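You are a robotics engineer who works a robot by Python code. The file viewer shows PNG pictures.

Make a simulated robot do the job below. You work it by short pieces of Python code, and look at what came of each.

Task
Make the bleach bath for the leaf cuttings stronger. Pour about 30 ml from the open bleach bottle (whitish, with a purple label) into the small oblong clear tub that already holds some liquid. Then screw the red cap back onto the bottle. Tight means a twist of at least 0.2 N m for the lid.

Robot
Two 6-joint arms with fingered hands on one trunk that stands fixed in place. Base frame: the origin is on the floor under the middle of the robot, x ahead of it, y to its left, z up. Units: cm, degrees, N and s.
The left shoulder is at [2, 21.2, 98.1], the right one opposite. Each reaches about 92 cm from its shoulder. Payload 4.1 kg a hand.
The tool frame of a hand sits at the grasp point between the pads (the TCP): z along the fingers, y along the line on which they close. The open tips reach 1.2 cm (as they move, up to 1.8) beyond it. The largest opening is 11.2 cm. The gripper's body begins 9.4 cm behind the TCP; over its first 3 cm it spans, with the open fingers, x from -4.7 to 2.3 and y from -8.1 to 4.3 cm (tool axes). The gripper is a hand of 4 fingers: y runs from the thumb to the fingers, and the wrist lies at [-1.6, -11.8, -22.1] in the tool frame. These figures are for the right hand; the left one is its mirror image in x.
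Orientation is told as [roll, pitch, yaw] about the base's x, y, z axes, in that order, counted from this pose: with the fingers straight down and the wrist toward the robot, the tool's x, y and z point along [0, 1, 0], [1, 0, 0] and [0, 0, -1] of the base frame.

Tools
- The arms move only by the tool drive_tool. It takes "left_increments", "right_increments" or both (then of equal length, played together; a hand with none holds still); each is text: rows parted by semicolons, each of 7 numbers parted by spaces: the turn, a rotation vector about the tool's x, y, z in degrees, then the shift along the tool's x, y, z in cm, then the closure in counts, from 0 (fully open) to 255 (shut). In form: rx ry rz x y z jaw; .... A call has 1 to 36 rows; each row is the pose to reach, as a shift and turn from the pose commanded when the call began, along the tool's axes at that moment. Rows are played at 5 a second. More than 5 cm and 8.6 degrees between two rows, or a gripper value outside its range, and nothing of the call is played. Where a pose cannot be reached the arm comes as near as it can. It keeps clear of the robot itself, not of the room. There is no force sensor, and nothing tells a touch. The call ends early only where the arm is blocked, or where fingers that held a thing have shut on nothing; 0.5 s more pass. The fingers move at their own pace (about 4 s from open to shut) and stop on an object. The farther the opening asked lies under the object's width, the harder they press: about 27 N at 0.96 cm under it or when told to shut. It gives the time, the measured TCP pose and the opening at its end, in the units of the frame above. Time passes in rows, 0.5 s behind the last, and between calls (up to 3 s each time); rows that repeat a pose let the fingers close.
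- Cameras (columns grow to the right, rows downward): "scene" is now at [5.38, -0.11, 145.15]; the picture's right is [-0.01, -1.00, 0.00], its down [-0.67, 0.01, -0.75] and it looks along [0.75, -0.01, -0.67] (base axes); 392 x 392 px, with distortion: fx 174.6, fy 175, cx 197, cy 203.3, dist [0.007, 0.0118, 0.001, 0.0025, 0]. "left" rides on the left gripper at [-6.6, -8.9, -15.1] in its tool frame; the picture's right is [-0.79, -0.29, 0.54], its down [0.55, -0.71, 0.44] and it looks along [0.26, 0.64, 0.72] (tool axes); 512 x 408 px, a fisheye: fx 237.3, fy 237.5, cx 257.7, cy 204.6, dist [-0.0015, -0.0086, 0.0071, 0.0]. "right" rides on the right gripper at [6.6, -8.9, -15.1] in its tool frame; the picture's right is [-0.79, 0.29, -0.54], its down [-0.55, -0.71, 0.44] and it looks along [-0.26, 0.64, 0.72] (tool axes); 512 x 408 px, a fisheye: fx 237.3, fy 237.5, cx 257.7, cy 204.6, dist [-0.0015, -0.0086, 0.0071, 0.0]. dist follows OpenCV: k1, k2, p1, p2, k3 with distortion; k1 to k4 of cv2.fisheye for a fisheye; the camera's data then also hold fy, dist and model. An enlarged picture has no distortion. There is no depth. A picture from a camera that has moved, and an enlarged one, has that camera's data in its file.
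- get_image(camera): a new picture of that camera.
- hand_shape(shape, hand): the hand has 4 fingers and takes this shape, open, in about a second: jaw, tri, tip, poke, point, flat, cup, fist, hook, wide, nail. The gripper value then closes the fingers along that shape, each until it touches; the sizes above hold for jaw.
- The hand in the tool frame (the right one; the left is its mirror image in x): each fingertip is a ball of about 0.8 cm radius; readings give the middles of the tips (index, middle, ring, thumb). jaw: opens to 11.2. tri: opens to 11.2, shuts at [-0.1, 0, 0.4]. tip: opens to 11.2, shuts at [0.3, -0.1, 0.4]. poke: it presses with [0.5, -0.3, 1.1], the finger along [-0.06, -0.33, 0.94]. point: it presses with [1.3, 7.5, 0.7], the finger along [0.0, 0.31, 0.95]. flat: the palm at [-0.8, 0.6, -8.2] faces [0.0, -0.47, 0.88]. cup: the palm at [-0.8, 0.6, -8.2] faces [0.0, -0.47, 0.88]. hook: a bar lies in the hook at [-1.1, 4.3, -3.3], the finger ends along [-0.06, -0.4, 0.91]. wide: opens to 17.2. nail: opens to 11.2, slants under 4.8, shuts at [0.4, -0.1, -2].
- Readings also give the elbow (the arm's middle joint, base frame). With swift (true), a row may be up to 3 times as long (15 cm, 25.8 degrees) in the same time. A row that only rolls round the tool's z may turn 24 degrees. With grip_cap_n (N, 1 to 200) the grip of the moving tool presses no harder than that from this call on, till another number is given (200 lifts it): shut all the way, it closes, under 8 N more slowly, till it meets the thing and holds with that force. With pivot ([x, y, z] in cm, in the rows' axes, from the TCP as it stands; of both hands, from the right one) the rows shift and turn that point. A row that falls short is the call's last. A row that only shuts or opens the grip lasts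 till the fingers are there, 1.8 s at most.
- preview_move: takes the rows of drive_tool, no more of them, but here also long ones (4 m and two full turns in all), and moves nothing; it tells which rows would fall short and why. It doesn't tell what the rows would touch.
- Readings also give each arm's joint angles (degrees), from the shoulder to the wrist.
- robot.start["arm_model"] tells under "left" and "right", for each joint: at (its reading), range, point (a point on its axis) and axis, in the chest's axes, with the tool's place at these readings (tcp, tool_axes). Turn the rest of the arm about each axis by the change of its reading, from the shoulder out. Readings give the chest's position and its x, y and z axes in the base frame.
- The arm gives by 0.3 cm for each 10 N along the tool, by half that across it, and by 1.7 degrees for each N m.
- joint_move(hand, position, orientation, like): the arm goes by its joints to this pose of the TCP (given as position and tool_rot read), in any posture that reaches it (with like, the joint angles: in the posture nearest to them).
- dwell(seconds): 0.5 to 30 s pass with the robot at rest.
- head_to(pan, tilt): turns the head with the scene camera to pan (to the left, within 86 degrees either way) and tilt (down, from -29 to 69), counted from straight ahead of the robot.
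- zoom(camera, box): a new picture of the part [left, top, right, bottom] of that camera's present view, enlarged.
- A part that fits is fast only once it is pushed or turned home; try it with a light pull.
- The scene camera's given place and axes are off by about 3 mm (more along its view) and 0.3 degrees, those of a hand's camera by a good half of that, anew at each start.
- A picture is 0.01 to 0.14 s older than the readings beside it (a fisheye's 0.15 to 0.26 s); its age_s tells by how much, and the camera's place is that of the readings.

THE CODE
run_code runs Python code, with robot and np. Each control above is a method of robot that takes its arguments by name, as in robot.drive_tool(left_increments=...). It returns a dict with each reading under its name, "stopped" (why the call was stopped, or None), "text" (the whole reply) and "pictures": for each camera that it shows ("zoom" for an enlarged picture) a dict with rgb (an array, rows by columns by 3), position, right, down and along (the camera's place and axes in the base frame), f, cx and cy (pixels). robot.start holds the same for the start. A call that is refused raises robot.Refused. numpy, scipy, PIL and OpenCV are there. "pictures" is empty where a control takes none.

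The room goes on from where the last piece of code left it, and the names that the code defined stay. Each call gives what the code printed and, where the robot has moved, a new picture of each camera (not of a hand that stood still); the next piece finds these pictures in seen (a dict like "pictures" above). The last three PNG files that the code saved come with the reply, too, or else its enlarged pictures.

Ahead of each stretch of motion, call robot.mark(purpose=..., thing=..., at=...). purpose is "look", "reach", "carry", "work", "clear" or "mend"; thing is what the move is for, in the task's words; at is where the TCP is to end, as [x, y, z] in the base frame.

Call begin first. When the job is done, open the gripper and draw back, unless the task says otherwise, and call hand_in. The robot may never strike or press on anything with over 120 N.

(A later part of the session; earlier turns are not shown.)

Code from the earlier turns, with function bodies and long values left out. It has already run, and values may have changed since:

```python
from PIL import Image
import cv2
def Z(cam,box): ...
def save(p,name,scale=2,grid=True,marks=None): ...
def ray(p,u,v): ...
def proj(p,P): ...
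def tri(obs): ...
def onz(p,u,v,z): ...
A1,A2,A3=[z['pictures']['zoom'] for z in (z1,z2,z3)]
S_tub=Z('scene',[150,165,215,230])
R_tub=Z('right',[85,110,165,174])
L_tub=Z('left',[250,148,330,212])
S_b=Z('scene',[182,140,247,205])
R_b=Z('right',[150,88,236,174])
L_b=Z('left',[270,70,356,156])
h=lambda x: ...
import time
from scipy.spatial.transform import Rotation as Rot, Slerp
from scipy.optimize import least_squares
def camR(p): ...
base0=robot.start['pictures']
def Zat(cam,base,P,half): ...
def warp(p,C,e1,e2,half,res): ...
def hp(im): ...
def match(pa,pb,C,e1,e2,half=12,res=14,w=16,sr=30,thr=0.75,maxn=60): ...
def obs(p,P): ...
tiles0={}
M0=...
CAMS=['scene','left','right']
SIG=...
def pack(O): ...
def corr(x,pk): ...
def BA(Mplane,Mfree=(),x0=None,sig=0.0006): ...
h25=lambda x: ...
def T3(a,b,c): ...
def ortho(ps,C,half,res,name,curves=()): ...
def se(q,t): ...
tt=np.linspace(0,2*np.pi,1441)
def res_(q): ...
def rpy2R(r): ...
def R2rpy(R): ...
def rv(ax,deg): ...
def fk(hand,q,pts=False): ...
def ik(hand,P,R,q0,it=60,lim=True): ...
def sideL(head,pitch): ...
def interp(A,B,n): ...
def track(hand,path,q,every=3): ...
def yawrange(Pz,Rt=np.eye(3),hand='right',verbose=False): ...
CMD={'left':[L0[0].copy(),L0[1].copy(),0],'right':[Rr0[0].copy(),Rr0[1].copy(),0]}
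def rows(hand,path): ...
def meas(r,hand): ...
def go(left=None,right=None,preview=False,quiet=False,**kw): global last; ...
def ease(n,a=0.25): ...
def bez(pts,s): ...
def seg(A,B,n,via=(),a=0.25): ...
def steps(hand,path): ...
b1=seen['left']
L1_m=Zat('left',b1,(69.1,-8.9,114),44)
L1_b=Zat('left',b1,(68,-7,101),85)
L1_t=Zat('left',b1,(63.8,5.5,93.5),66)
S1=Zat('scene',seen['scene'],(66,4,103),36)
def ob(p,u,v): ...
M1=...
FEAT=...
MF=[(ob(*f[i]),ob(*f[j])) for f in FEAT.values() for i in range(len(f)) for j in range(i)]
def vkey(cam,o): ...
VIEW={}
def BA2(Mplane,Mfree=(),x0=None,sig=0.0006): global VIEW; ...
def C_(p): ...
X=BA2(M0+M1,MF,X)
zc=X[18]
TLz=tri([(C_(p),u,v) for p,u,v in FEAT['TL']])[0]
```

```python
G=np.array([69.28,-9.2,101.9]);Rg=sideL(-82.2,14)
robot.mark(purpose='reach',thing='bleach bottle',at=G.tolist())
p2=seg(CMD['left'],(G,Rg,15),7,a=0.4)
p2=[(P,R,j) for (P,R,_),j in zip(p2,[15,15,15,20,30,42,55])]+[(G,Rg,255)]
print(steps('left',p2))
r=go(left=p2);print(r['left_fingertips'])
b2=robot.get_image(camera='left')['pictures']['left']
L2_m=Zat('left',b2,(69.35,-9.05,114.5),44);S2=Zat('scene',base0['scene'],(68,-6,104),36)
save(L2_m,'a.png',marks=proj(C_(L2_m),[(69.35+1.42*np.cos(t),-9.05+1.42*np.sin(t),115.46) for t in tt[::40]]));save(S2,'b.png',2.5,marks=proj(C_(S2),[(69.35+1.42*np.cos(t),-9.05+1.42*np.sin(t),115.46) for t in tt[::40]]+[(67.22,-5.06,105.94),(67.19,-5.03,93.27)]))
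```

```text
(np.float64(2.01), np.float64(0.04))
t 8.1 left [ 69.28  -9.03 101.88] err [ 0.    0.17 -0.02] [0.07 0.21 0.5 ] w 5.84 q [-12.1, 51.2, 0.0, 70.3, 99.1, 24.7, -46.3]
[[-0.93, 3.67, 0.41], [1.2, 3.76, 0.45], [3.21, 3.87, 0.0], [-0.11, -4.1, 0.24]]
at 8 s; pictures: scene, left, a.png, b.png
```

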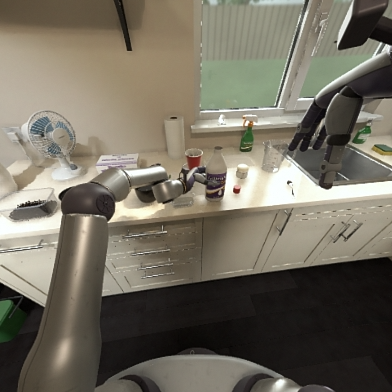

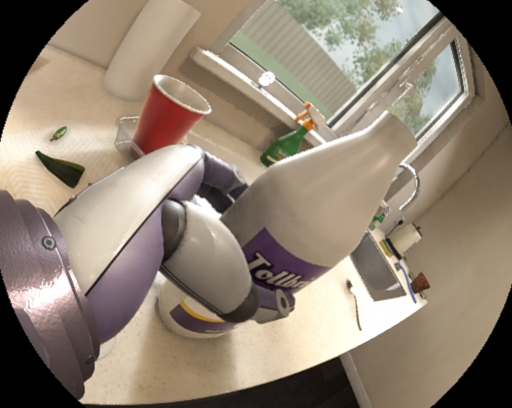

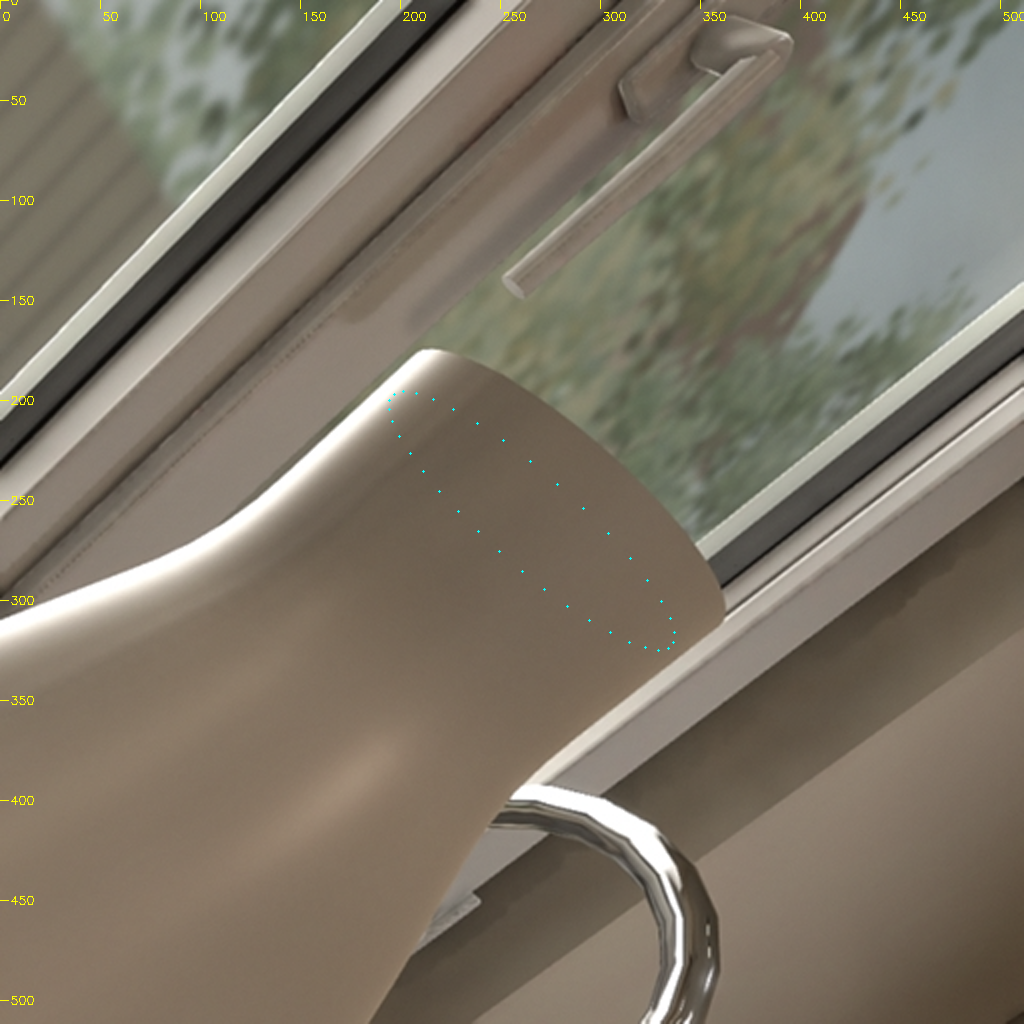

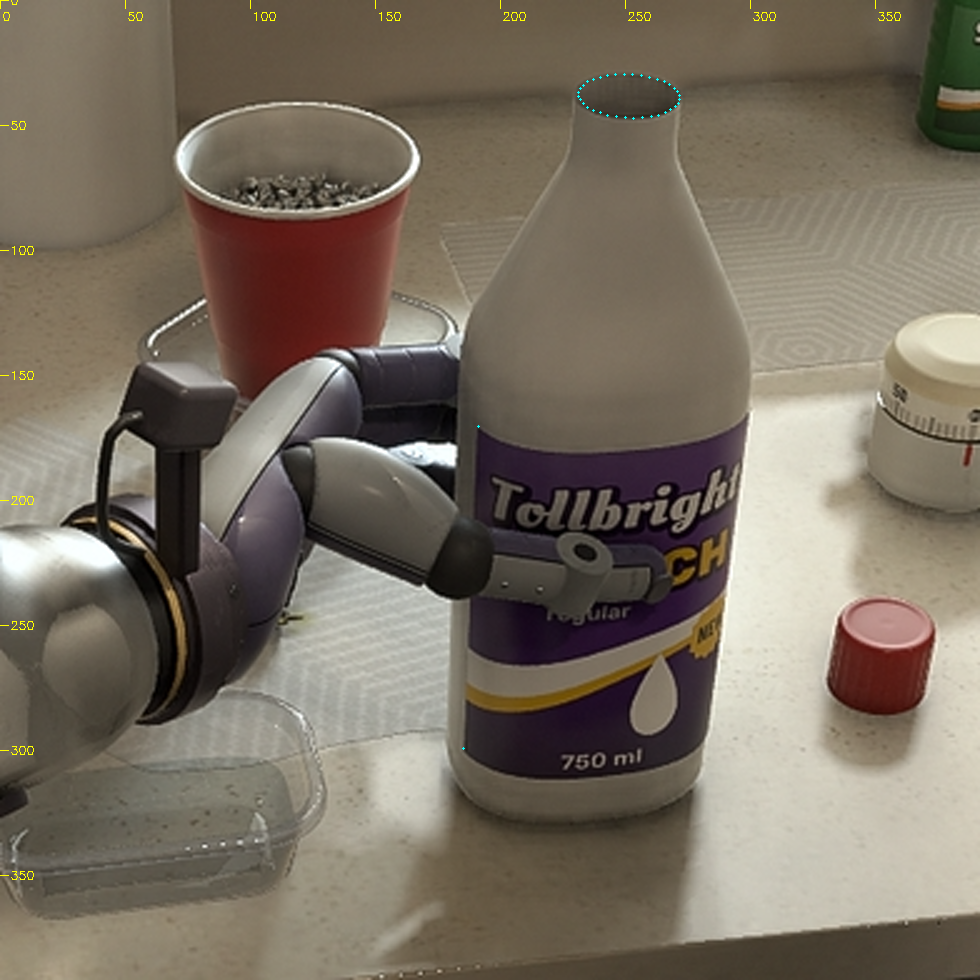

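```python
def circ(C,n,r,N=90):
    n=np.array(n,float);n/=np.linalg.norm(n);e1=np.cross(n,[0.3,1,0.1]);e1/=np.linalg.norm(e1);e2=np.cross(n,e1);t=np.linspace(0,2*np.pi,N,endpoint=False)
    return np.array(C)+r*(np.cos(t)[:,None]*e1+np.sin(t)[:,None]*e2)
def angw(p,a,b):
    o,d1=ray(C_(p),*a);_,d2=ray(C_(p),*b);m=(d1+d2);m/=np.linalg.norm(m);return o,m,np.arccos(d1@d2)/2
o,m,a=angw(L1_m,(h(447),h(310)),(h(659),h(517)));D=np.linalg.norm(np.array([69.35,-9.05,115.46])-o);rn=D*np.sin(a);print('neck r',rn)
o,m,a=angw(S2,(h25(576),h25(95)),(h25(680),h25(98)));print(np.sin(a)*np.linalg.norm(np.array([69.35,-9.05,115.46])-o))
o,m,a=angw(L2_m,(h(418),h(353)),(h(724),h(620)));print(o,o+m*rn/np.sin(a))
print(tri([(C_(L2_m),h(571),h(486)),(C_(S2),h25(628),h25(96.5))]))
L2_b=Zat('left',b2,(67.2,-5.06,105.9),60);save(L2_b,'a.png',marks=proj(C_(L2_b),[(67.22,-5.06,105.94)]))
# profile from scene picture
for u1,u2,v in [(487,604,130),(478,603,190),(440,625,255),(400,652,320),(368,674,370),(358,681,420)]:
    o,m,a=angw(S_b,(h25(u1),h25(v)),(h25(u2),h25(v+4)));t=(69.35-o[0])/m[0];print((o+m*t)[2]-zc,t*np.sin(a))
def prof(z):
    s=np.interp(z,[0,16.3,17.5,22,22.8,24.5],[1,1,.9,.08,0,0]);return 1.42+s*(4.37-1.42),1.42+s*(3.25-1.42),2+.6*s
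g=np.mgrid[-3.4:3.4:.1,-4.5:4.5:.15,0.1:24.5:.15].reshape(3,-1).T;g=g+np.random.uniform(-.05,.05,g.shape)
a_,b_,n_=prof(g[:,2]);ins=g[(abs(g[:,0])/(b_-.1))**n_+(abs(g[:,1])/(a_-.1))**n_<1];dv=.1*.15*.15
print('cap',len(ins)*dv)
def Vh(t): t=np.radians(t);return (((ins-[1.32,0,24.5])@[-np.sin(t),0,np.cos(t)])<0).sum()*dv
print([(t,round(Vh(t))) for t in (30,40,45,50,55,60,63,66,69,72,75,78,81,84,87,90,93,96)])
```

```text
neck r 1.498915550259495
1.463036427495241
[ 58.6    2.81 112.29] [ 69.22  -8.9  115.77]
(array([ 69.09,  -8.92, 115.66]), [0.13, 0.13])
24.21101003539289 1.4891352445477086
22.56946518892974 1.6167735871354216
20.72975911198492 2.4342362733772087
18.822338040682496 3.37466141096062
17.30673393240275 4.154447347412886
15.746572280260295 4.44805745484239
cap 910.3522499999999
[(30, 906), (40, 904), (45, 903), (50, 901), (55, 897), (60, 889), (63, 879), (66, 864), (69, 844), (72, 815), (75, 774), (78, 710), (81, 606), (84, 479), (87, 349), (90, 222), (93, 106), (96, 32)]
at 8 s; pictures: a.png
```

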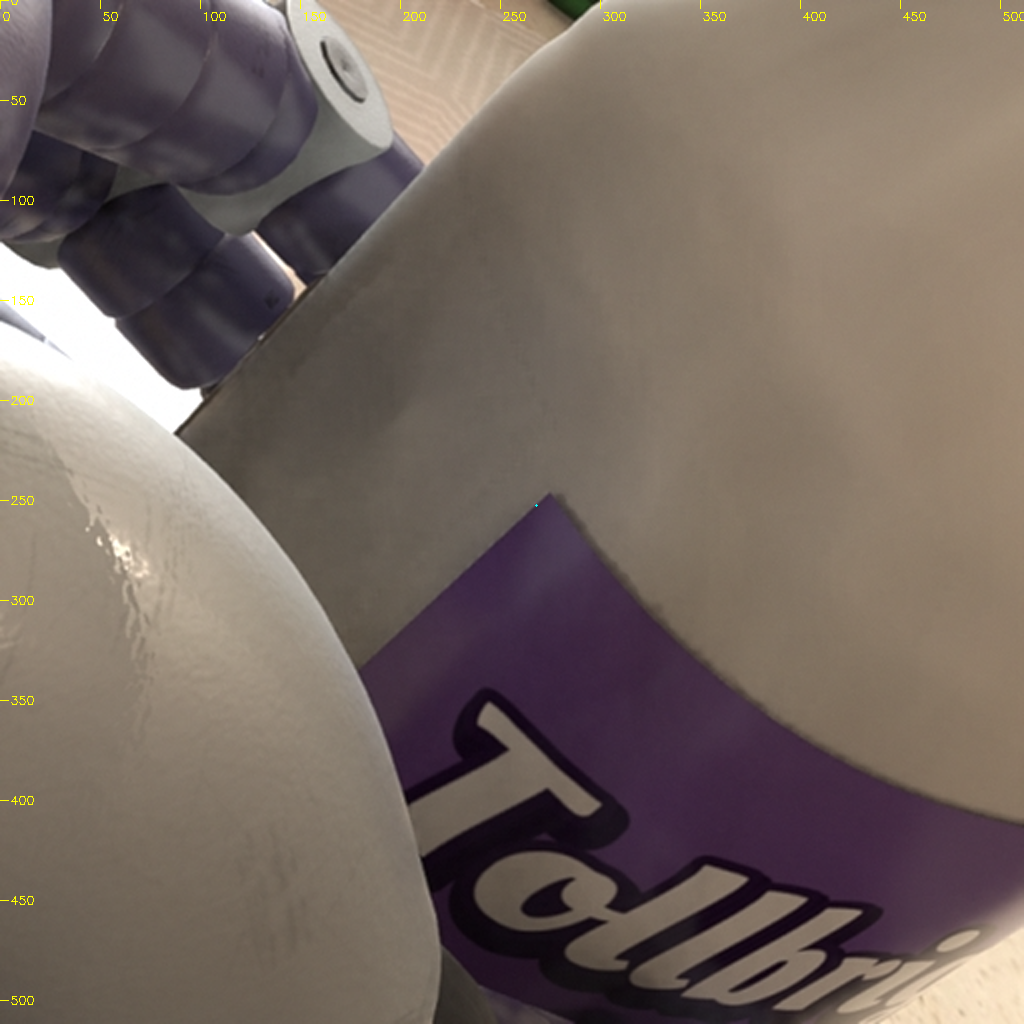

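```python
E=np.array([onz(C_(S_tub),h(u),h(v),zc) for u,v in [(0,640),(780,557)]]);print(E)
ed=(E[0]-E[1])[:2];ed/=np.linalg.norm(ed);en=np.array([ed[1],-ed[0]]);print(en)
hP=tri([(C_(A2),37,421),(C_(dict(base0['scene'],cam='scene',Rc=camR(base0['scene']))),166.5,231.5)]);print('handle',hP,(hP[0][:2]-E[0][:2])@en)
Rb0=rv([0,0,1],7.8);MO=np.array([69.27,-9.08,115.6])
tb=Rb0.T@(G-MO);Rtb=Rb0.T@Rg
def Rbot(hd,t): return rv([0,0,1],hd)@rv([0,1,0],t)
def fromMouth(Mo,Rb,j=255): return (np.array(Mo)+Rb@tb,Rb@Rtb,j)
def toMouth(P,R): Rb=R@Rtb.T;return P-Rb@tb,Rb
BS=np.vstack([np.c_[se([0,0,prof(z)[0],prof(z)[1],0,prof(z)[2]],tt[::60]),np.full(25,z-24.55)] for z in np.linspace(0,24.5,30)])
HP=np.array([[x,y,z] for x in(-2.6,1,5.2) for y,z in[(5.2,1.2),(6,-3),(6.8,-6),(6.8,-9),(4.3,-12.4),(0,-16),(-5,1.2),(-5.5,-5),(-6,-10),(-9,-13),(-3,-19)]]+[[1.6+4.8*np.cos(t),-11.8+k*.6+4.8*np.sin(t)*.8,-22.1+k*.8-4.8*np.sin(t)*.6] for t in tt[::120] for k in(-4,0,4,8)])
TC=np.array([64.15,5.45]);ta=np.radians(9);te1=np.array([np.cos(ta),np.sin(ta)]);te2=np.array([-np.sin(ta),np.cos(ta)])
def clr(pts):
    u=-((pts[:,:2]-E[0][:2])@en);w=pts[:,2]-zc
    dc=np.where((u<0)&(w<0),np.maximum(u,w),np.hypot(np.maximum(u,0),np.maximum(w,0)))
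    dh=np.hypot(np.maximum(u-2,0),np.maximum(w+6,0))
    d=pts[:,:2]-TC;dt=np.sqrt(np.maximum(abs(d@te1)-3.9,0)**2+np.maximum(abs(d@te2)-5.9,0)**2+np.maximum(pts[:,2]-95.1,0)**2)
    return np.array([dc.min(),dh.min(),dt.min()]).round(1)
def report(path,k=1):
    for i,(P,R,j) in list(enumerate(path))[::k]:
        Mo,Rb=toMouth(P,R);print(i,Mo.round(1),'tilt %.0f'%np.degrees(np.arccos(min(1,Rb[2,2]))),'bottle',clr(Mo+BS@Rb.T),'hand',clr(P+HP@R.T))
HD=17
def pour(t):
    zl=np.interp(t,[40,50,60,70,76,82,90],[106,103.2,101,99.3,98.5,98,97.7]);Rb=Rbot(HD,t)
    lip=np.array([63.2,4.7,zl]);return fromMouth(lip-Rb@[1.48,0,0],Rb)
report([pour(t) for t in range(40,96,5)])
def carry(s):
    t=50*np.clip((s-.25)/.75,0,1)**1.6;hd=7.8+(HD-7.8)*s
    Pe=pour(50)[0];P=bez([G,G+[0,0,9],np.array([56,-7,106]),Pe+[1,-1,4],Pe],s)
    return (P,Rbot(hd,t)@Rtb,255)
N=26
pL=[carry(s) for s in ease(N,.3)];report(pL,2);print(steps('left',pL))
q=track('left',[p[:2] for p in pL+[pour(t) for t in range(52,96,4)]],last['left_joint angles'],4)
CAP=np.array([73.57,-20.49,93.6]);Rcap=rpy2R([0,0,30])
hov=(np.array([71.5,-21.5,101.]),Rcap,105)
pR=[tuple(CMD['right'])]*2+seg(CMD['right'],hov,N-2,via=[(64,-25,116)]);print(steps('right',pR))
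q=track('right',[p[:2] for p in pR],last['right_joint angles'],4)
print([round(float(np.linalg.norm((toMouth(a[0],a[1])[0]+BS@toMouth(a[0],a[1])[1].T)-(b[0]+b[1]@[6.6,-8.9,-15.1]),axis=1).min()),1) for a,b in zip(pL,pR)])
go(left=pL,right=pR,preview=True);
```

```text
[[55.67 18.98 90.95]
 [59.59 -8.58 90.95]]
[0.99 0.14]
handle (array([56.44, 13.24, 81.02]), [0.02, 0.02]) -0.04569978035385743
0 [ 62.1   4.4 107. ] tilt 40 bottle [3.6 5.8 2.9] hand [1.5 4.4 0. ]
1 [ 62.2   4.4 105.6] tilt 45 bottle [3.9 6.7 2.9] hand [1.1 4.2 1. ]
2 [ 62.3   4.4 104.3] tilt 50 bottle [4.  7.3 2.6] hand [1.9 4.5 1.9]
3 [ 62.4   4.5 103.3] tilt 55 bottle [4.1 7.9 2.6] hand [1.2 5.3 2.7]
4 [ 62.5   4.5 102.3] tilt 60 bottle [4.1 8.3 2.5] hand [1.2 5.3 3.4]
5 [ 62.6   4.5 101.5] tilt 65 bottle [4.2 8.8 2.4] hand [1.7 5.7 4.2]
6 [ 62.7   4.6 100.7] tilt 70 bottle [4.2 9.1 2.2] hand [2.4 6.1 4.9]
7 [ 62.8   4.6 100.1] tilt 75 bottle [4.3 9.5 2.1] hand [3.  6.2 5.5]
8 [63.   4.6 99.6] tilt 80 bottle [4.6 9.9 2.1] hand [3.7 6.6 6.1]
9 [63.1  4.7 99.4] tilt 85 bottle [ 5.  10.5  2.2] hand [4.3 7.2 6.7]
10 [63.2  4.7 99.2] tilt 90 bottle [ 5.4 11.   2.3] hand [4.9 7.9 7.2]
11 [63.3  4.7 99.2] tilt 95 bottle [ 6.  11.8  2.6] hand [5.6 8.8 7.6]
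0 [ 69.3  -9.1 115.8] tilt 0 bottle [0.3 6.3 4.9] hand [ 5.8 11.8  4.3]
2 [ 69.1  -9.1 117. ] tilt 0 bottle [1.5 7.5 4.8] hand [ 7.  13.   5.4]
4 [ 68.4  -8.9 118.7] tilt 0 bottle [3.2 9.2 4.6] hand [ 8.7 14.7  6.7]
6 [ 66.7  -8.5 119.9] tilt 0 bottle [ 4.4 10.4  3.9] hand [ 9.9 15.9  7.7]
8 [ 64.5  -7.6 120.2] tilt 1 bottle [ 4.6 10.6  2.8] hand [10.1 16.1  7.5]
10 [ 62.6  -6.4 119.6] tilt 4 bottle [3.9 9.9 1.3] hand [ 9.3 15.3  6.2]
12 [ 61.2  -4.8 118.2] tilt 9 bottle [2.5 8.5 1.8] hand [ 7.7 13.7  4.4]
14 [ 60.3  -2.9 116.3] tilt 15 bottle [1.7 6.8 3.5] hand [ 5.7 11.7  2.3]
16 [ 60.1  -0.9 113.9] tilt 22 bottle [3.8 5.6 4.8] hand [3.5 9.4 1.9]
18 [ 60.4   1.1 111.1] tilt 30 bottle [4.9 6.1 5.1] hand [2.3 7.2 2.2]
20 [ 61.1   2.8 108.2] tilt 38 bottle [5.  7.1 4.5] hand [2.8 5.7 1.6]
22 [ 61.8   3.9 105.9] tilt 45 bottle [4.5 7.3 3.4] hand [1.7 4.7 1.5]
24 [ 62.2   4.4 104.5] tilt 49 bottle [4.1 7.3 2.7] hand [2.  4.5 1.8]
(np.float64(1.58), np.float64(4.31))
3 [ 68.9  -9.1 104.2] [-13.  49.  71.  97.  23. -43.] e0.01 d1 elb [ 32.  22. 121.] wr [ 54.  11. 108.]
7 [ 65.6  -8.2 106.4] [-14.  42.  81. 107.  22. -53.] e0.00 d5 elb [ 29.  24. 124.] wr [ 50.  11. 110.]
11 [ 60.5  -6.1 105.4] [-12.  35.  96. 117.  23. -61.] e0.00 d3 elb [ 26.  26. 126.] wr [ 45.  13. 110.]
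15 [ 56.   -3.1 102.2] [-10.  30. 105. 112.  22. -49.] e0.00 d5 elb [ 24.  28. 128.] wr [ 41.  16. 109.]
19 [53.3 -0.2 98.4] [ -9.  29. 108.  89.  20. -15.] e0.00 d10 elb [ 23.  29. 128.] wr [ 40.  19. 108.]
23 [52.4  1.1 95.9] [ -9.  30. 107.  69.  22.  14.] e0.00 d5 elb [ 24.  29. 128.] wr [ 41.  21. 107.]
27 [51.6  1.  95.5] [-10.  30. 107.  60.  25.  30.] e0.00 d8 elb [ 24.  28. 128.] wr [ 42.  21. 107.]
31 [50.3  0.6 96.2] [-10.  31. 103.  47.  36.  56.] e0.00 d5 elb [ 24.  28. 128.] wr [ 44.  22. 109.]
35 [50.1  0.6 98.8] [-10.  32.  95.  42.  51.  75.] e0.00 d5 elb [ 24.  28. 127.] wr [ 47.  22. 111.]
36 [50.2  0.6 99.7] [-10.  32.  93.  41.  55.  79.] e0.00 d4 elb [ 25.  28. 127.] wr [ 48.  23. 111.]
(np.float64(3.04), np.float64(1.88))
3 [ 35.  -20.7 128.7] [-50.  -4.  85. -42.  89.  46.] e0.00 d2 elb [  3. -33. 133.] wr [ 23. -21. 151.]
7 [ 44.5 -22.  124.1] [-34.   3.  83. -36.  73.  31.] e0.00 d4 elb [  7. -31. 134.] wr [ 33. -24. 146.]
11 [ 54.1 -22.8 118.5] [-22.  15.  74. -27.  62.  14.] e0.00 d4 elb [ 15. -29. 132.] wr [ 43. -26. 141.]
15 [ 61.9 -23.  112.7] [-14.  28.  61. -18.  58.  -2.] e0.00 d4 elb [ 22. -27. 129.] wr [ 51. -28. 135.]
19 [ 67.7 -22.6 106.8] [-10.  41.  46. -10.  60. -16.] e0.00 d4 elb [ 29. -25. 124.] wr [ 57. -29. 129.]
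23 [ 71.1 -21.7 101.8] [ -8.  53.  31.  -4.  65. -26.] e0.00 d3 elb [ 34. -24. 118.] wr [ 62. -29. 124.]
25 [ 71.5 -21.5 101. ] [ -7.  54.  29.  -4.  66. -28.] e0.00 d1 elb [ 34. -24. 117.] wr [ 62. -29. 123.]
[51.4, 51.1, 50.2, 48.4, 45.7, 42.4, 38.8, 35.1, 31.8, 28.9, 26.4, 24.4, 23.0, 22.0, 21.6, 21.6, 21.9, 22.5, 23.3, 24.0, 24.4, 24.6, 24.7, 24.7, 24.7, 24.7]
every row is in reach
left fingertips at the last pose, as now bent (base frame): [[55.3, 1.6, 93.2], [53.8, 1.7, 91.9], [52.1, 2.1, 90.6], [49.8, 0.3, 98.6]]
right fingertips at the last pose, as now bent (base frame): [[76.4, -17.2, 100.6], [77.6, -19.2, 100.6], [78.8, -21.1, 101.0], [66.0, -24.6, 100.8]]
at 8 s; pictures: scene
```

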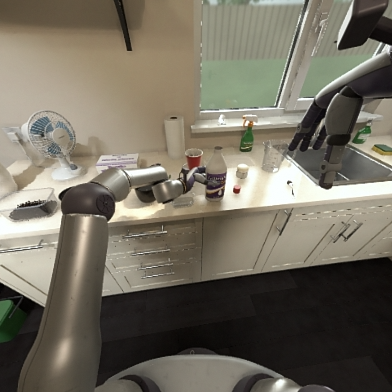

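```python
LIP=np.array([63.1,4.7])
def pour(t):
    zl=np.interp(t,[40,50,60,70,76,82,90],[108,105,102.3,99.7,98.6,98,97.7]);Rb=Rbot(HD,t)
    return fromMouth(np.r_[LIP,zl]-Rb@[1.48,0,0],Rb)
def carry(s):
    t=50*np.clip((s-.25)/.75,0,1)**1.6;hd=7.8+(HD-7.8)*s
    Pe=pour(50)[0];P=bez([G,G+[0,0,11],np.array([56,-8,108]),Pe+[.5,-1,4],Pe],s)
    return (P,Rbot(hd,t)@Rtb,255)
N=24
pL=[carry(s) for s in ease(N,.3)];report(pL,3)
hov=(np.array([71.5,-21.5,101.]),Rcap,115)
pR=[tuple(CMD['right'])]*2+seg(CMD['right'],hov,N-2,via=[(64,-25,116)]);print(steps('left',pL),steps('right',pR))
robot.mark(purpose='carry',thing='bleach bottle to the tub (right hand toward the red cap)',at=pL[-1][0].tolist())
r=go(left=pL,right=pR);print(r['left_fingertips'],list(r['pictures']))
print(fk('left',r['left_joint angles'])[0]-CMD['left'][0])
t0=time.time();bl=robot.get_image(camera='left')['pictures']['left'];br=robot.get_image(camera='right')['pictures']['right'];print(time.time()-t0)
PT=(64,5.5,95)
t0=time.time();Lp=Zat('left',bl,PT,80);Rp=Zat('right',br,PT,44);Sp=Zat('scene',base0['scene'],PT,33);print(time.time()-t0)
save(Lp,'a.png');save(Rp,'b.png');save(Sp,'c.png',2.5,marks=proj(C_(Sp),circ(toMouth(*CMD['left'][:2])[0],toMouth(*CMD['left'][:2])[1][:,2],1.48,30)))
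```

```text
0 [ 69.3  -9.1 115.9] tilt 0 bottle [0.4 6.4 4.9] hand [ 5.9 11.9  4.4]
3 [ 68.7  -9.  118.8] tilt 0 bottle [3.3 9.3 4.7] hand [ 8.8 14.8  6.8]
6 [ 66.   -8.4 121.4] tilt 0 bottle [ 5.9 11.9  4.1] hand [11.4 17.4  9.2]
9 [ 62.7  -6.9 121.3] tilt 4 bottle [ 5.7 11.7  2.4] hand [11.1 17.1  8.1]
12 [ 60.5  -4.2 119.1] tilt 12 bottle [3.5 9.5 3.4] hand [ 8.5 14.5  5.2]
15 [ 59.8  -0.8 115.4] tilt 23 bottle [5.  7.3 6. ] hand [ 5.1 10.9  3.1]
18 [ 60.7   2.4 110.6] tilt 37 bottle [6.3 8.3 6. ] hand [3.6 7.8 3.3]
21 [ 61.9   4.2 106.9] tilt 48 bottle [5.7 8.7 4.4] hand [2.8 6.1 1.8]
(np.float64(1.73), np.float64(4.65)) (np.float64(3.28), np.float64(2.05))
t 13.4 left [52.27  1.3  97.34] err [0.08 0.06 0.01] [-0.16 -0.15  0.03] w 5.69 q [-10.1, 28.2, 0.0, 106.5, 61.9, 23.0, 24.8]
t 13.4 right [ 71.41 -21.51 100.81] err [-0.09 -0.01 -0.19] [-0.05  0.09  0.2 ] w 6.16 q [-7.2, 54.2, 0.0, 29.1, -3.4, 65.5, -28.1]
[[-0.93, 3.67, 0.41], [1.2, 3.76, 0.45], [3.21, 3.87, 0.0], [-0.11, -4.1, 0.24]] []
[0.13 0.06 0.03]
2.3281025886535645
5.877910375595093
at 13 s; pictures: scene, right, left, a.png, b.png, c.png
```

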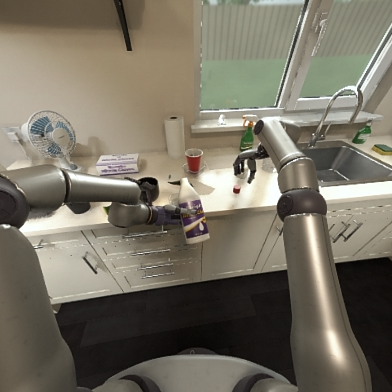

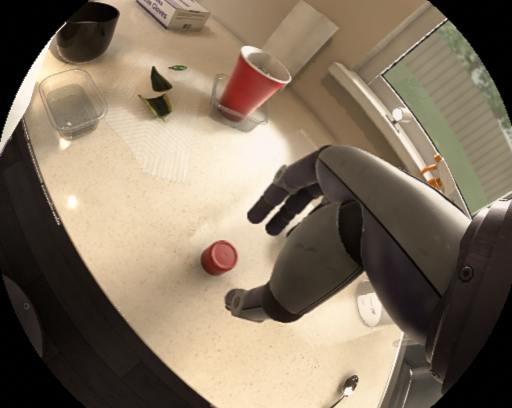

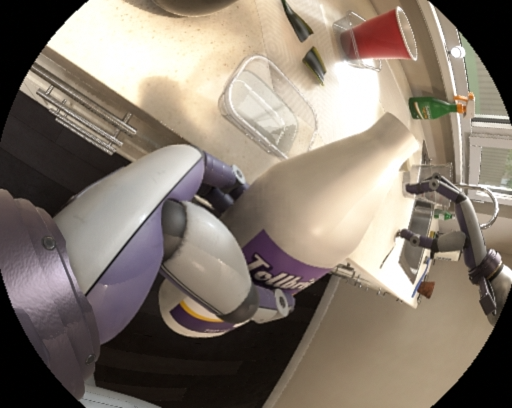

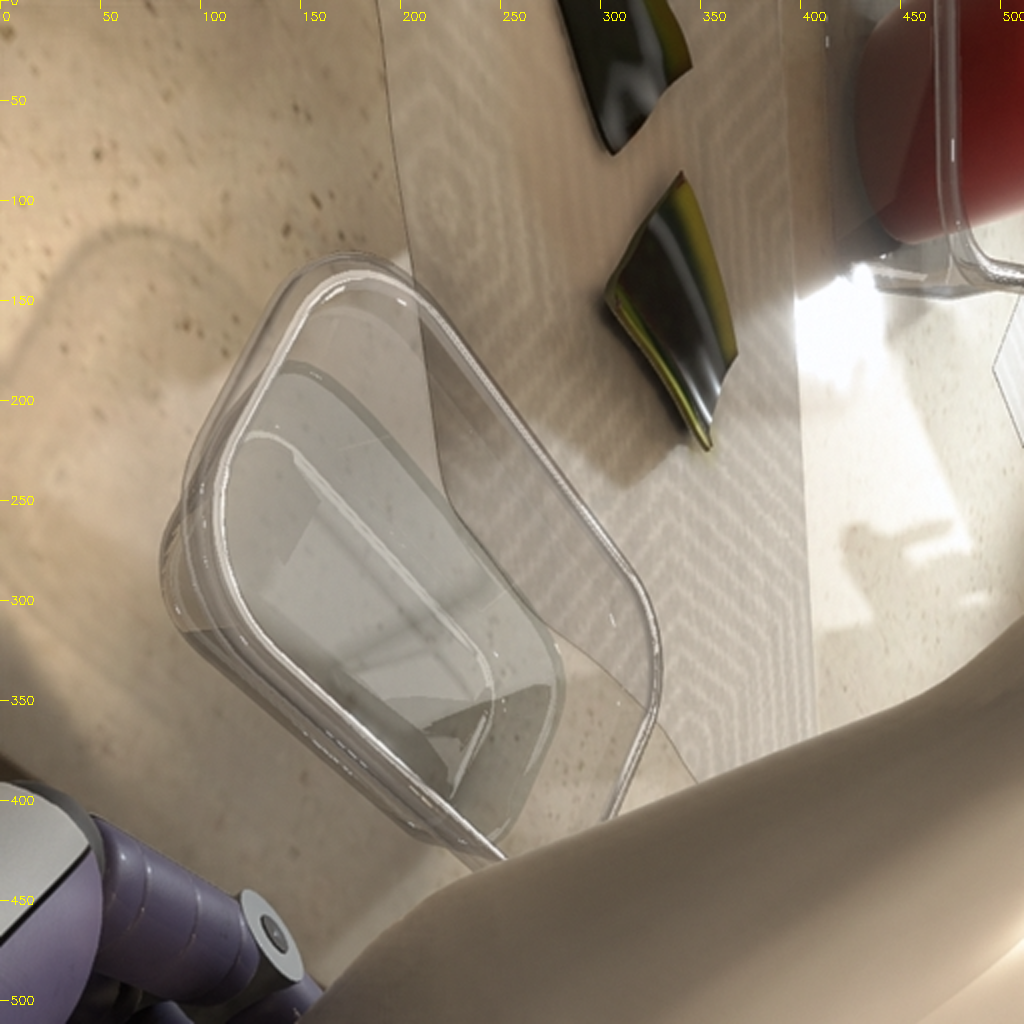

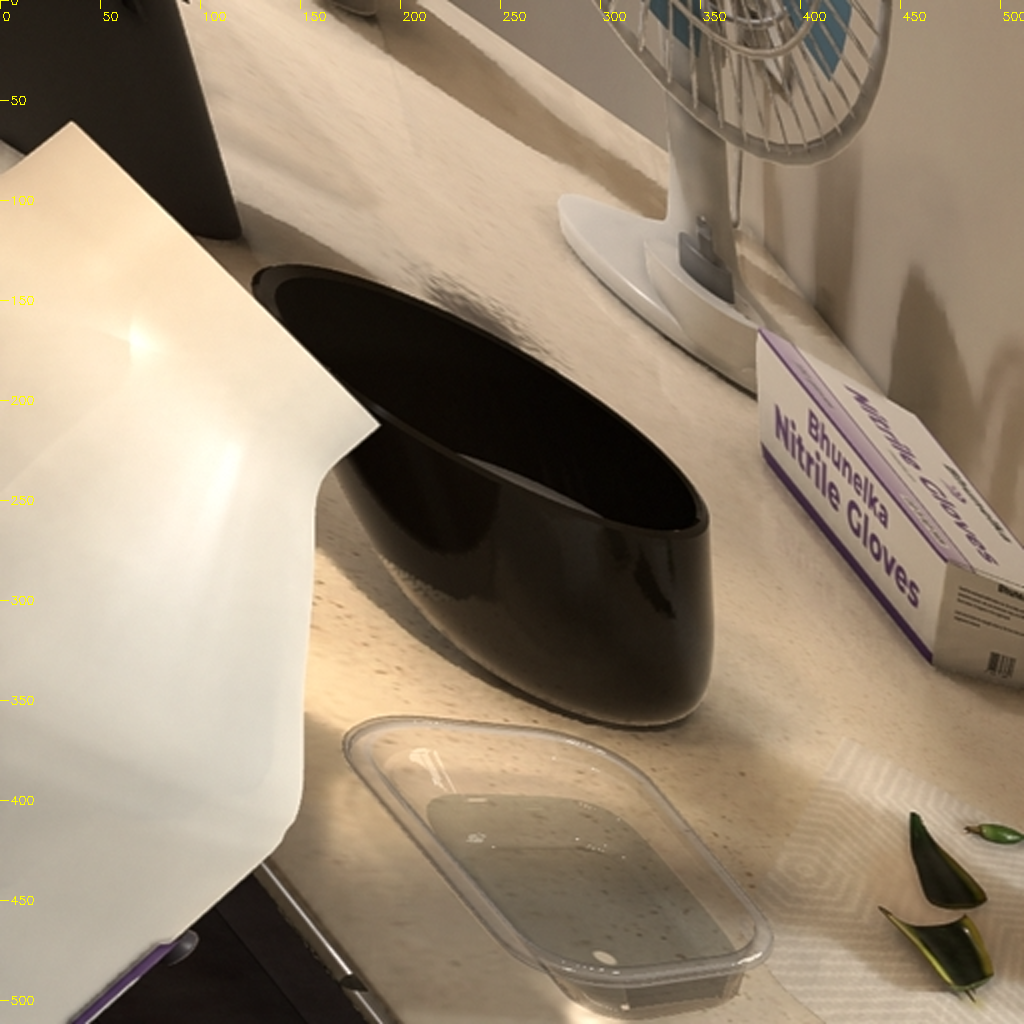

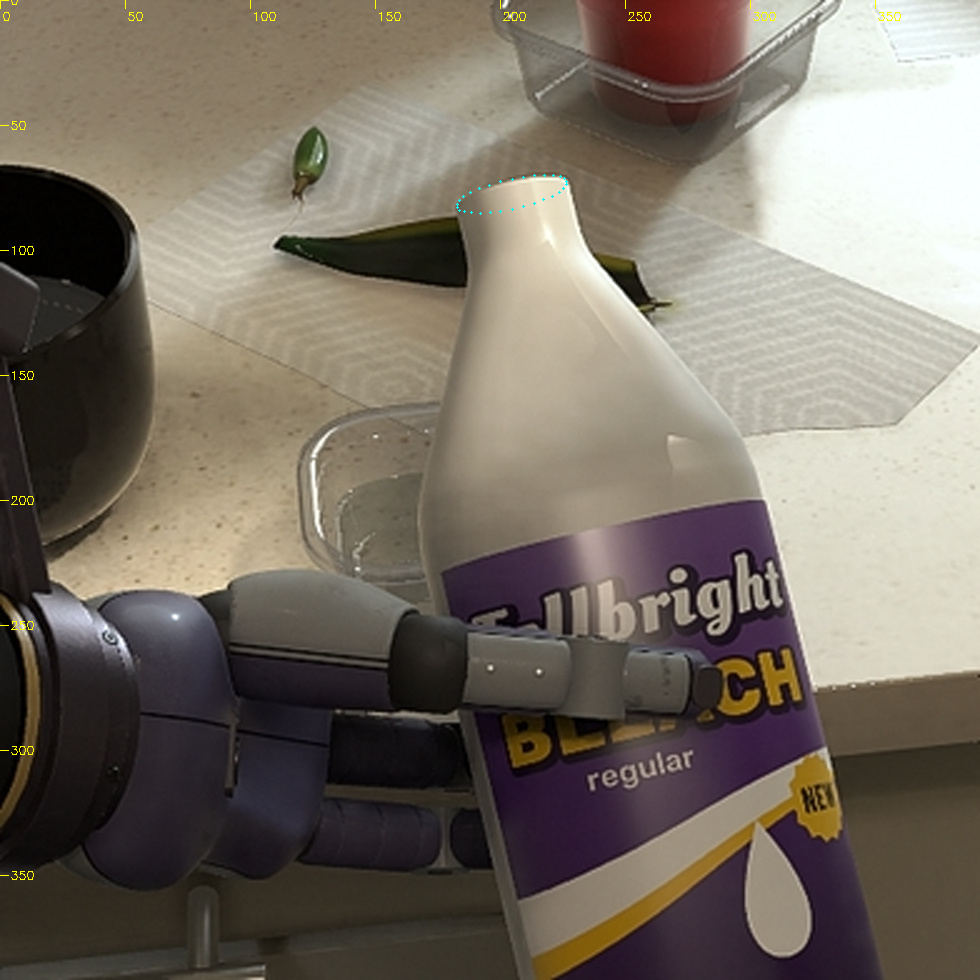

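```python
def ZB(cam,base,box):
    z=dict(Z(cam,box));z['cam']=cam;z['Rc']=camR(base) if base is not None else camR(z);return z
RBOX=[40,58,116,134]
Rp=ZB('right',br,RBOX);print(Rp['f'],Rp['cx'],Rp['cy'],Rp['along'],br['along'],Lp['along'],bl['along'])
Rc1=Zat('right',br,CAP,44);Rc2=Zat('right',br,(68,-12,91),70)
M2=[]
for pa,C,key in [(Lp,(68,7,91.),(70,5,91.5)),(Rp,(66,7,91.),(70,5,91.5)),(Rc1,(73,-20,91.),(75,-20,91.5)),(Rc2,(68,-14,91.),(75,-20,91.5))]:
    for pb in [tiles0[key][c] for c in CAMS]+([Lp] if pa is Rp else []):
        c=pb['cam'];mm=match(pb,pa,C,(0,-1,0),(-1,0,0),half=14,sr=40 if c=='scene' else 15,thr=.68)
        if mm: print(C,c,len(mm),np.median([m[1]-m[0] for m in mm],0))
        M2+=[(obs(pb,m[0]),obs(pa,m[1])) for m in mm]
X=BA2(M0+M1+M2,MF,X);zc=X[18]
save(Rp,'a.png')
ortho([R_tub,L1_t,Lp,Rp],(64.1,5.45,92.6),6.5,36,'b.png')
ortho([R_tub,L1_t,Lp,Rp],(64.1,5.45,94.9),6.5,36,'c.png')
```

```text
536.4 890.9 649.9 [ 0.69  0.1  -0.72] [ 0.69  0.1  -0.72] [ 0.27 -0.59 -0.76] [ 0.27 -0.59 -0.76]
(68, 7, 91.0) scene 7 [-1.53 -0.15  0.  ]
(68, 7, 91.0) left 15 [ 0.58 -0.23  0.  ]
(68, 7, 91.0) right 7 [ 0.66 -0.44  0.  ]
(66, 7, 91.0) scene 6 [-1.72 -0.47  0.  ]
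(66, 7, 91.0) left 5 [ 0.1  -0.35  0.  ]
(66, 7, 91.0) right 11 [ 0.18 -0.54  0.  ]
(73, -20, 91.0) scene 1 [-1.69  0.19  0.  ]
(73, -20, 91.0) right 7 [-0.83 -0.15  0.  ]
(68, -14, 91.0) scene 6 [-1.48  0.14  0.  ]
(68, -14, 91.0) left 3 [ 0.34 -0.34  0.  ]
inl 281 362 med 0.68 z 90.85 +- 0.12
scene [-0.51 -0.27 -0.21] [0.4  0.21 0.24]
left [-0.17 -0.14  0.05] [-0.14 -0.18 -0.14]
right [0.01 0.16 0.19] [ 0.07 -0.05  0.14]
left [ 20.6   5.1 141.4] [ 0.17  0.15 -0.21] [ 0.01 -0.02  0.01]
left [ 50.4  14.3 110.6] [-0.03  0.02 -0.06] [-0.02  0.03  0.01]
left [ 57.1  12.1 114.7] [-0.22 -0.23  0.29] [-0.02 -0.05 -0.03]
right [ 25.4 -13.  144.5] [-0.03  0.07  0.07] [-0.    0.01  0.  ]
right [ 60.4 -20.4 115.9] [0.04 0.   0.02] [ 0.01 -0.02  0.01]
scene [  5.4  -0.1 145.2] [-0.01 -0.   -0.  ] [0. 0. 0.]
at 13 s; pictures: a.png, b.png, c.png
```

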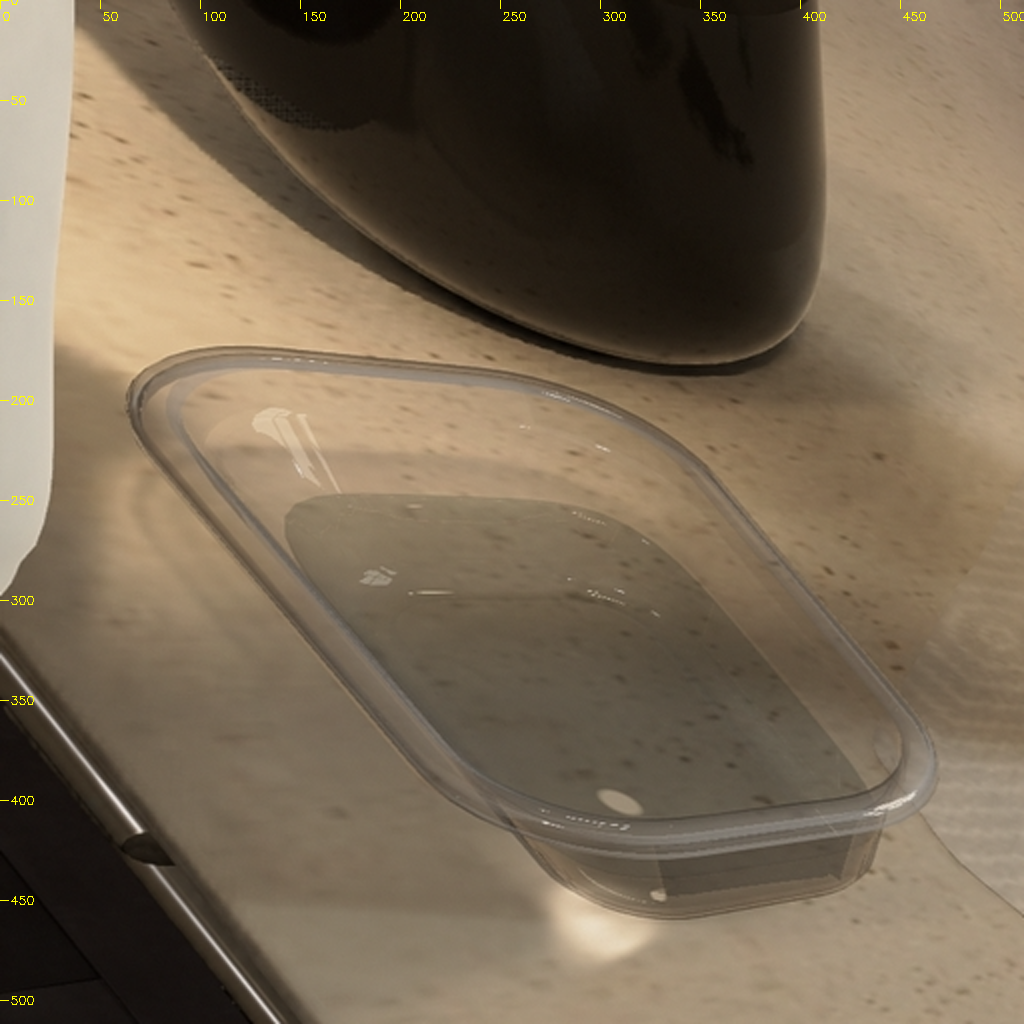

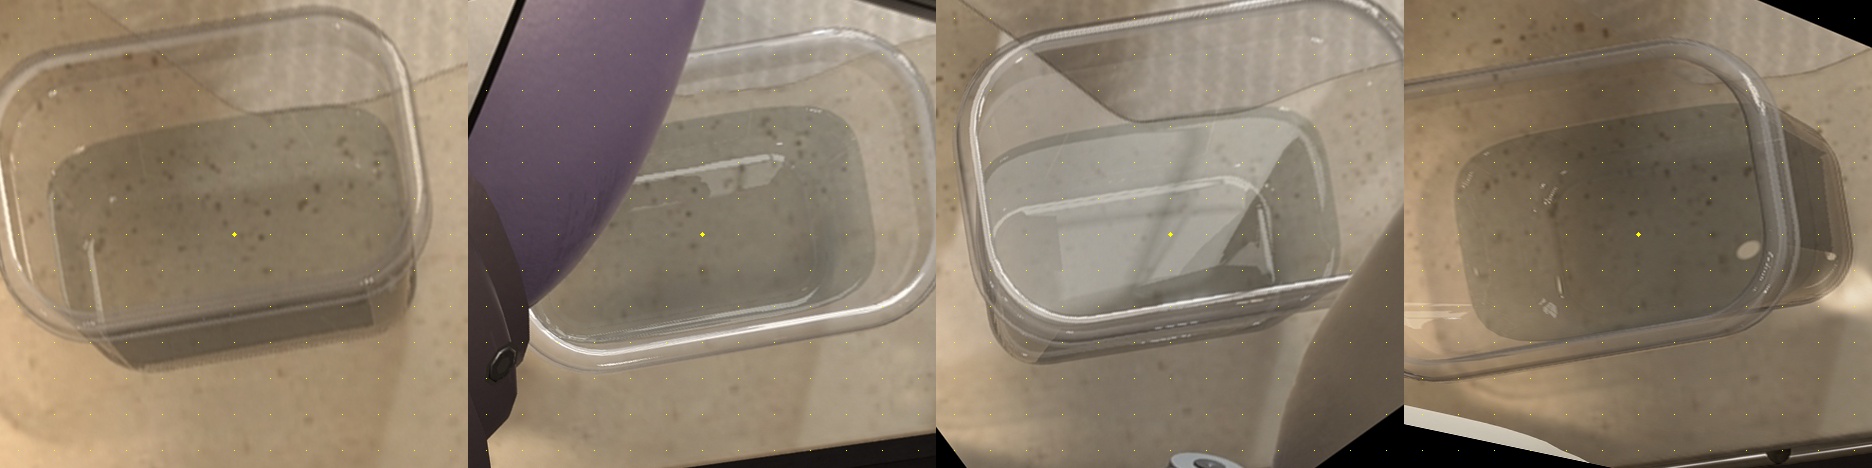

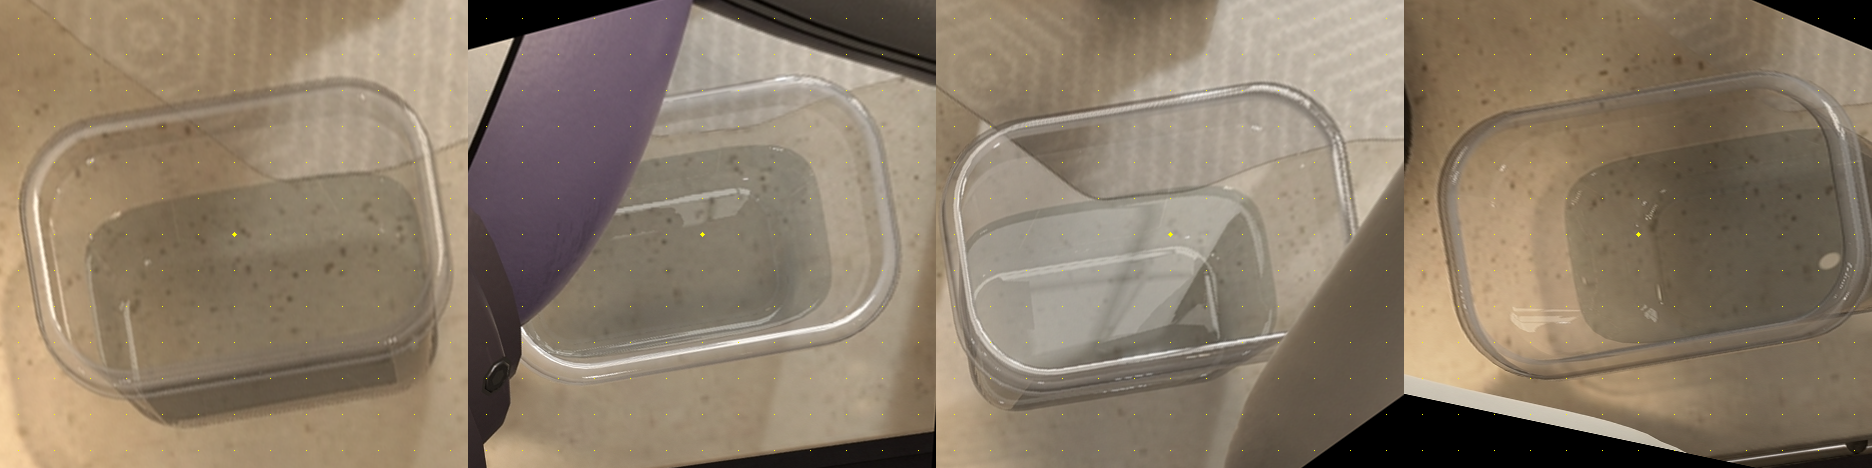

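```python
from scipy.ndimage import gaussian_filter1d,map_coordinates
TC=np.array([64.37,5.57]);Z0=92.57;SL=0.12
def outline(z,a=4.8,b=2.95,rc=1.6):
    # runs near-left corner, left wall, far-left corner, far wall, far-right corner, right wall
    P=[];Nn=[]
    def arc(c,t0,t1):
        for t in np.radians(np.linspace(t0,t1,25,endpoint=False)): n=np.array([np.cos(t),np.sin(t)]);P.append(c+rc*n);Nn.append(n)
    def ln(p,q,n):
        for s in np.linspace(0,1,int(np.linalg.norm(np.array(p)-q)*10),endpoint=False):P.append(np.array(p)+(np.array(q)-p)*s);Nn.append(np.array(n,float))
    arc(np.array([-b+rc,a-rc]),180,90);ln([-b+rc,a],[b-rc,a],[0,1]);arc(np.array([b-rc,a-rc]),90,0);ln([b,a-rc],[b,-a+rc],[1,0]);arc(np.array([b-rc,-a+rc]),0,-90);ln([b-rc,-a],[-b+rc,-a],[0,-1])
    P=np.array(P)+np.array(Nn)*SL*(z-Z0)
    return np.c_[TC+P[:,:1]*te1+P[:,1:]*te2,np.full(len(P),z)]
ZS=np.arange(92.0,94.1,0.02);WALL=np.array([outline(z) for z in ZS])
RpC=C_(Rp)
def unwrap(rgb,pc):
    uv=proj(pc,WALL.reshape(-1,3)).reshape(len(ZS),-1,2).astype(np.float32)
    return cv2.remap(rgb,uv[...,0],uv[...,1],cv2.INTER_CUBIC)
def level(rgb,pc=None,cols=((22,36),(36,50),(50,64))):
    U=np.log(unwrap(rgb,pc or RpC).astype(float)[...,0]+5);out=[]
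    for a,b in cols:
        g=np.median(gaussian_filter1d(U[:,a:b],2,axis=0,order=1),axis=1);k=np.argmax(g[15:-5])+15
        d=(g[k-1]-g[k+1])/(2*(g[k-1]+g[k+1]-2*g[k]));out.append((ZS[k]+np.clip(d,-1,1)*.02,g[k]*100))
    return np.array(out)
LV0=level(Rp['rgb']);print(LV0)
print(level(Lp['rgb'],C_(Lp),((80,100),(100,125),(140,160),(164,180))).T)
print(level(R_tub['rgb'],C_(R_tub),((55,75),(80,100),(100,125),(138,150))).T)
print(level(S_tub['rgb'],C_(S_tub),((60,75),(80,100),(100,125),(138,150))).T)
mk=list(proj(RpC,outline(Z0)[::4]))+list(proj(RpC,outline(Z0+.53)[22:64:2]))
for t in (76,88):
    Mo,Rb=toMouth(*pour(t)[:2]);mk+=list(proj(RpC,Mo+BS[-125:]@Rb.T))
save(Rp,'a.png',marks=mk)
Image.fromarray(cv2.resize(np.vstack([unwrap(Rp['rgb'],RpC)[::-1],unwrap(Lp['rgb'],C_(Lp))[::-1]]),None,fx=5,fy=3)).save('b.png')
```

```text
[[92.62  2.99]
 [92.64  3.1 ]
 [92.61  2.96]]
[[92.59 92.59 92.49 92.51]
 [ 2.81  4.08  2.43  2.51]]
[[92.46 92.57 92.6  92.52]
 [ 1.35  2.23  2.2   4.21]]
[[92.51 92.55 92.61 92.53]
 [ 2.42  2.48  2.21  2.14]]
at 13 s; pictures: a.png, b.png
```

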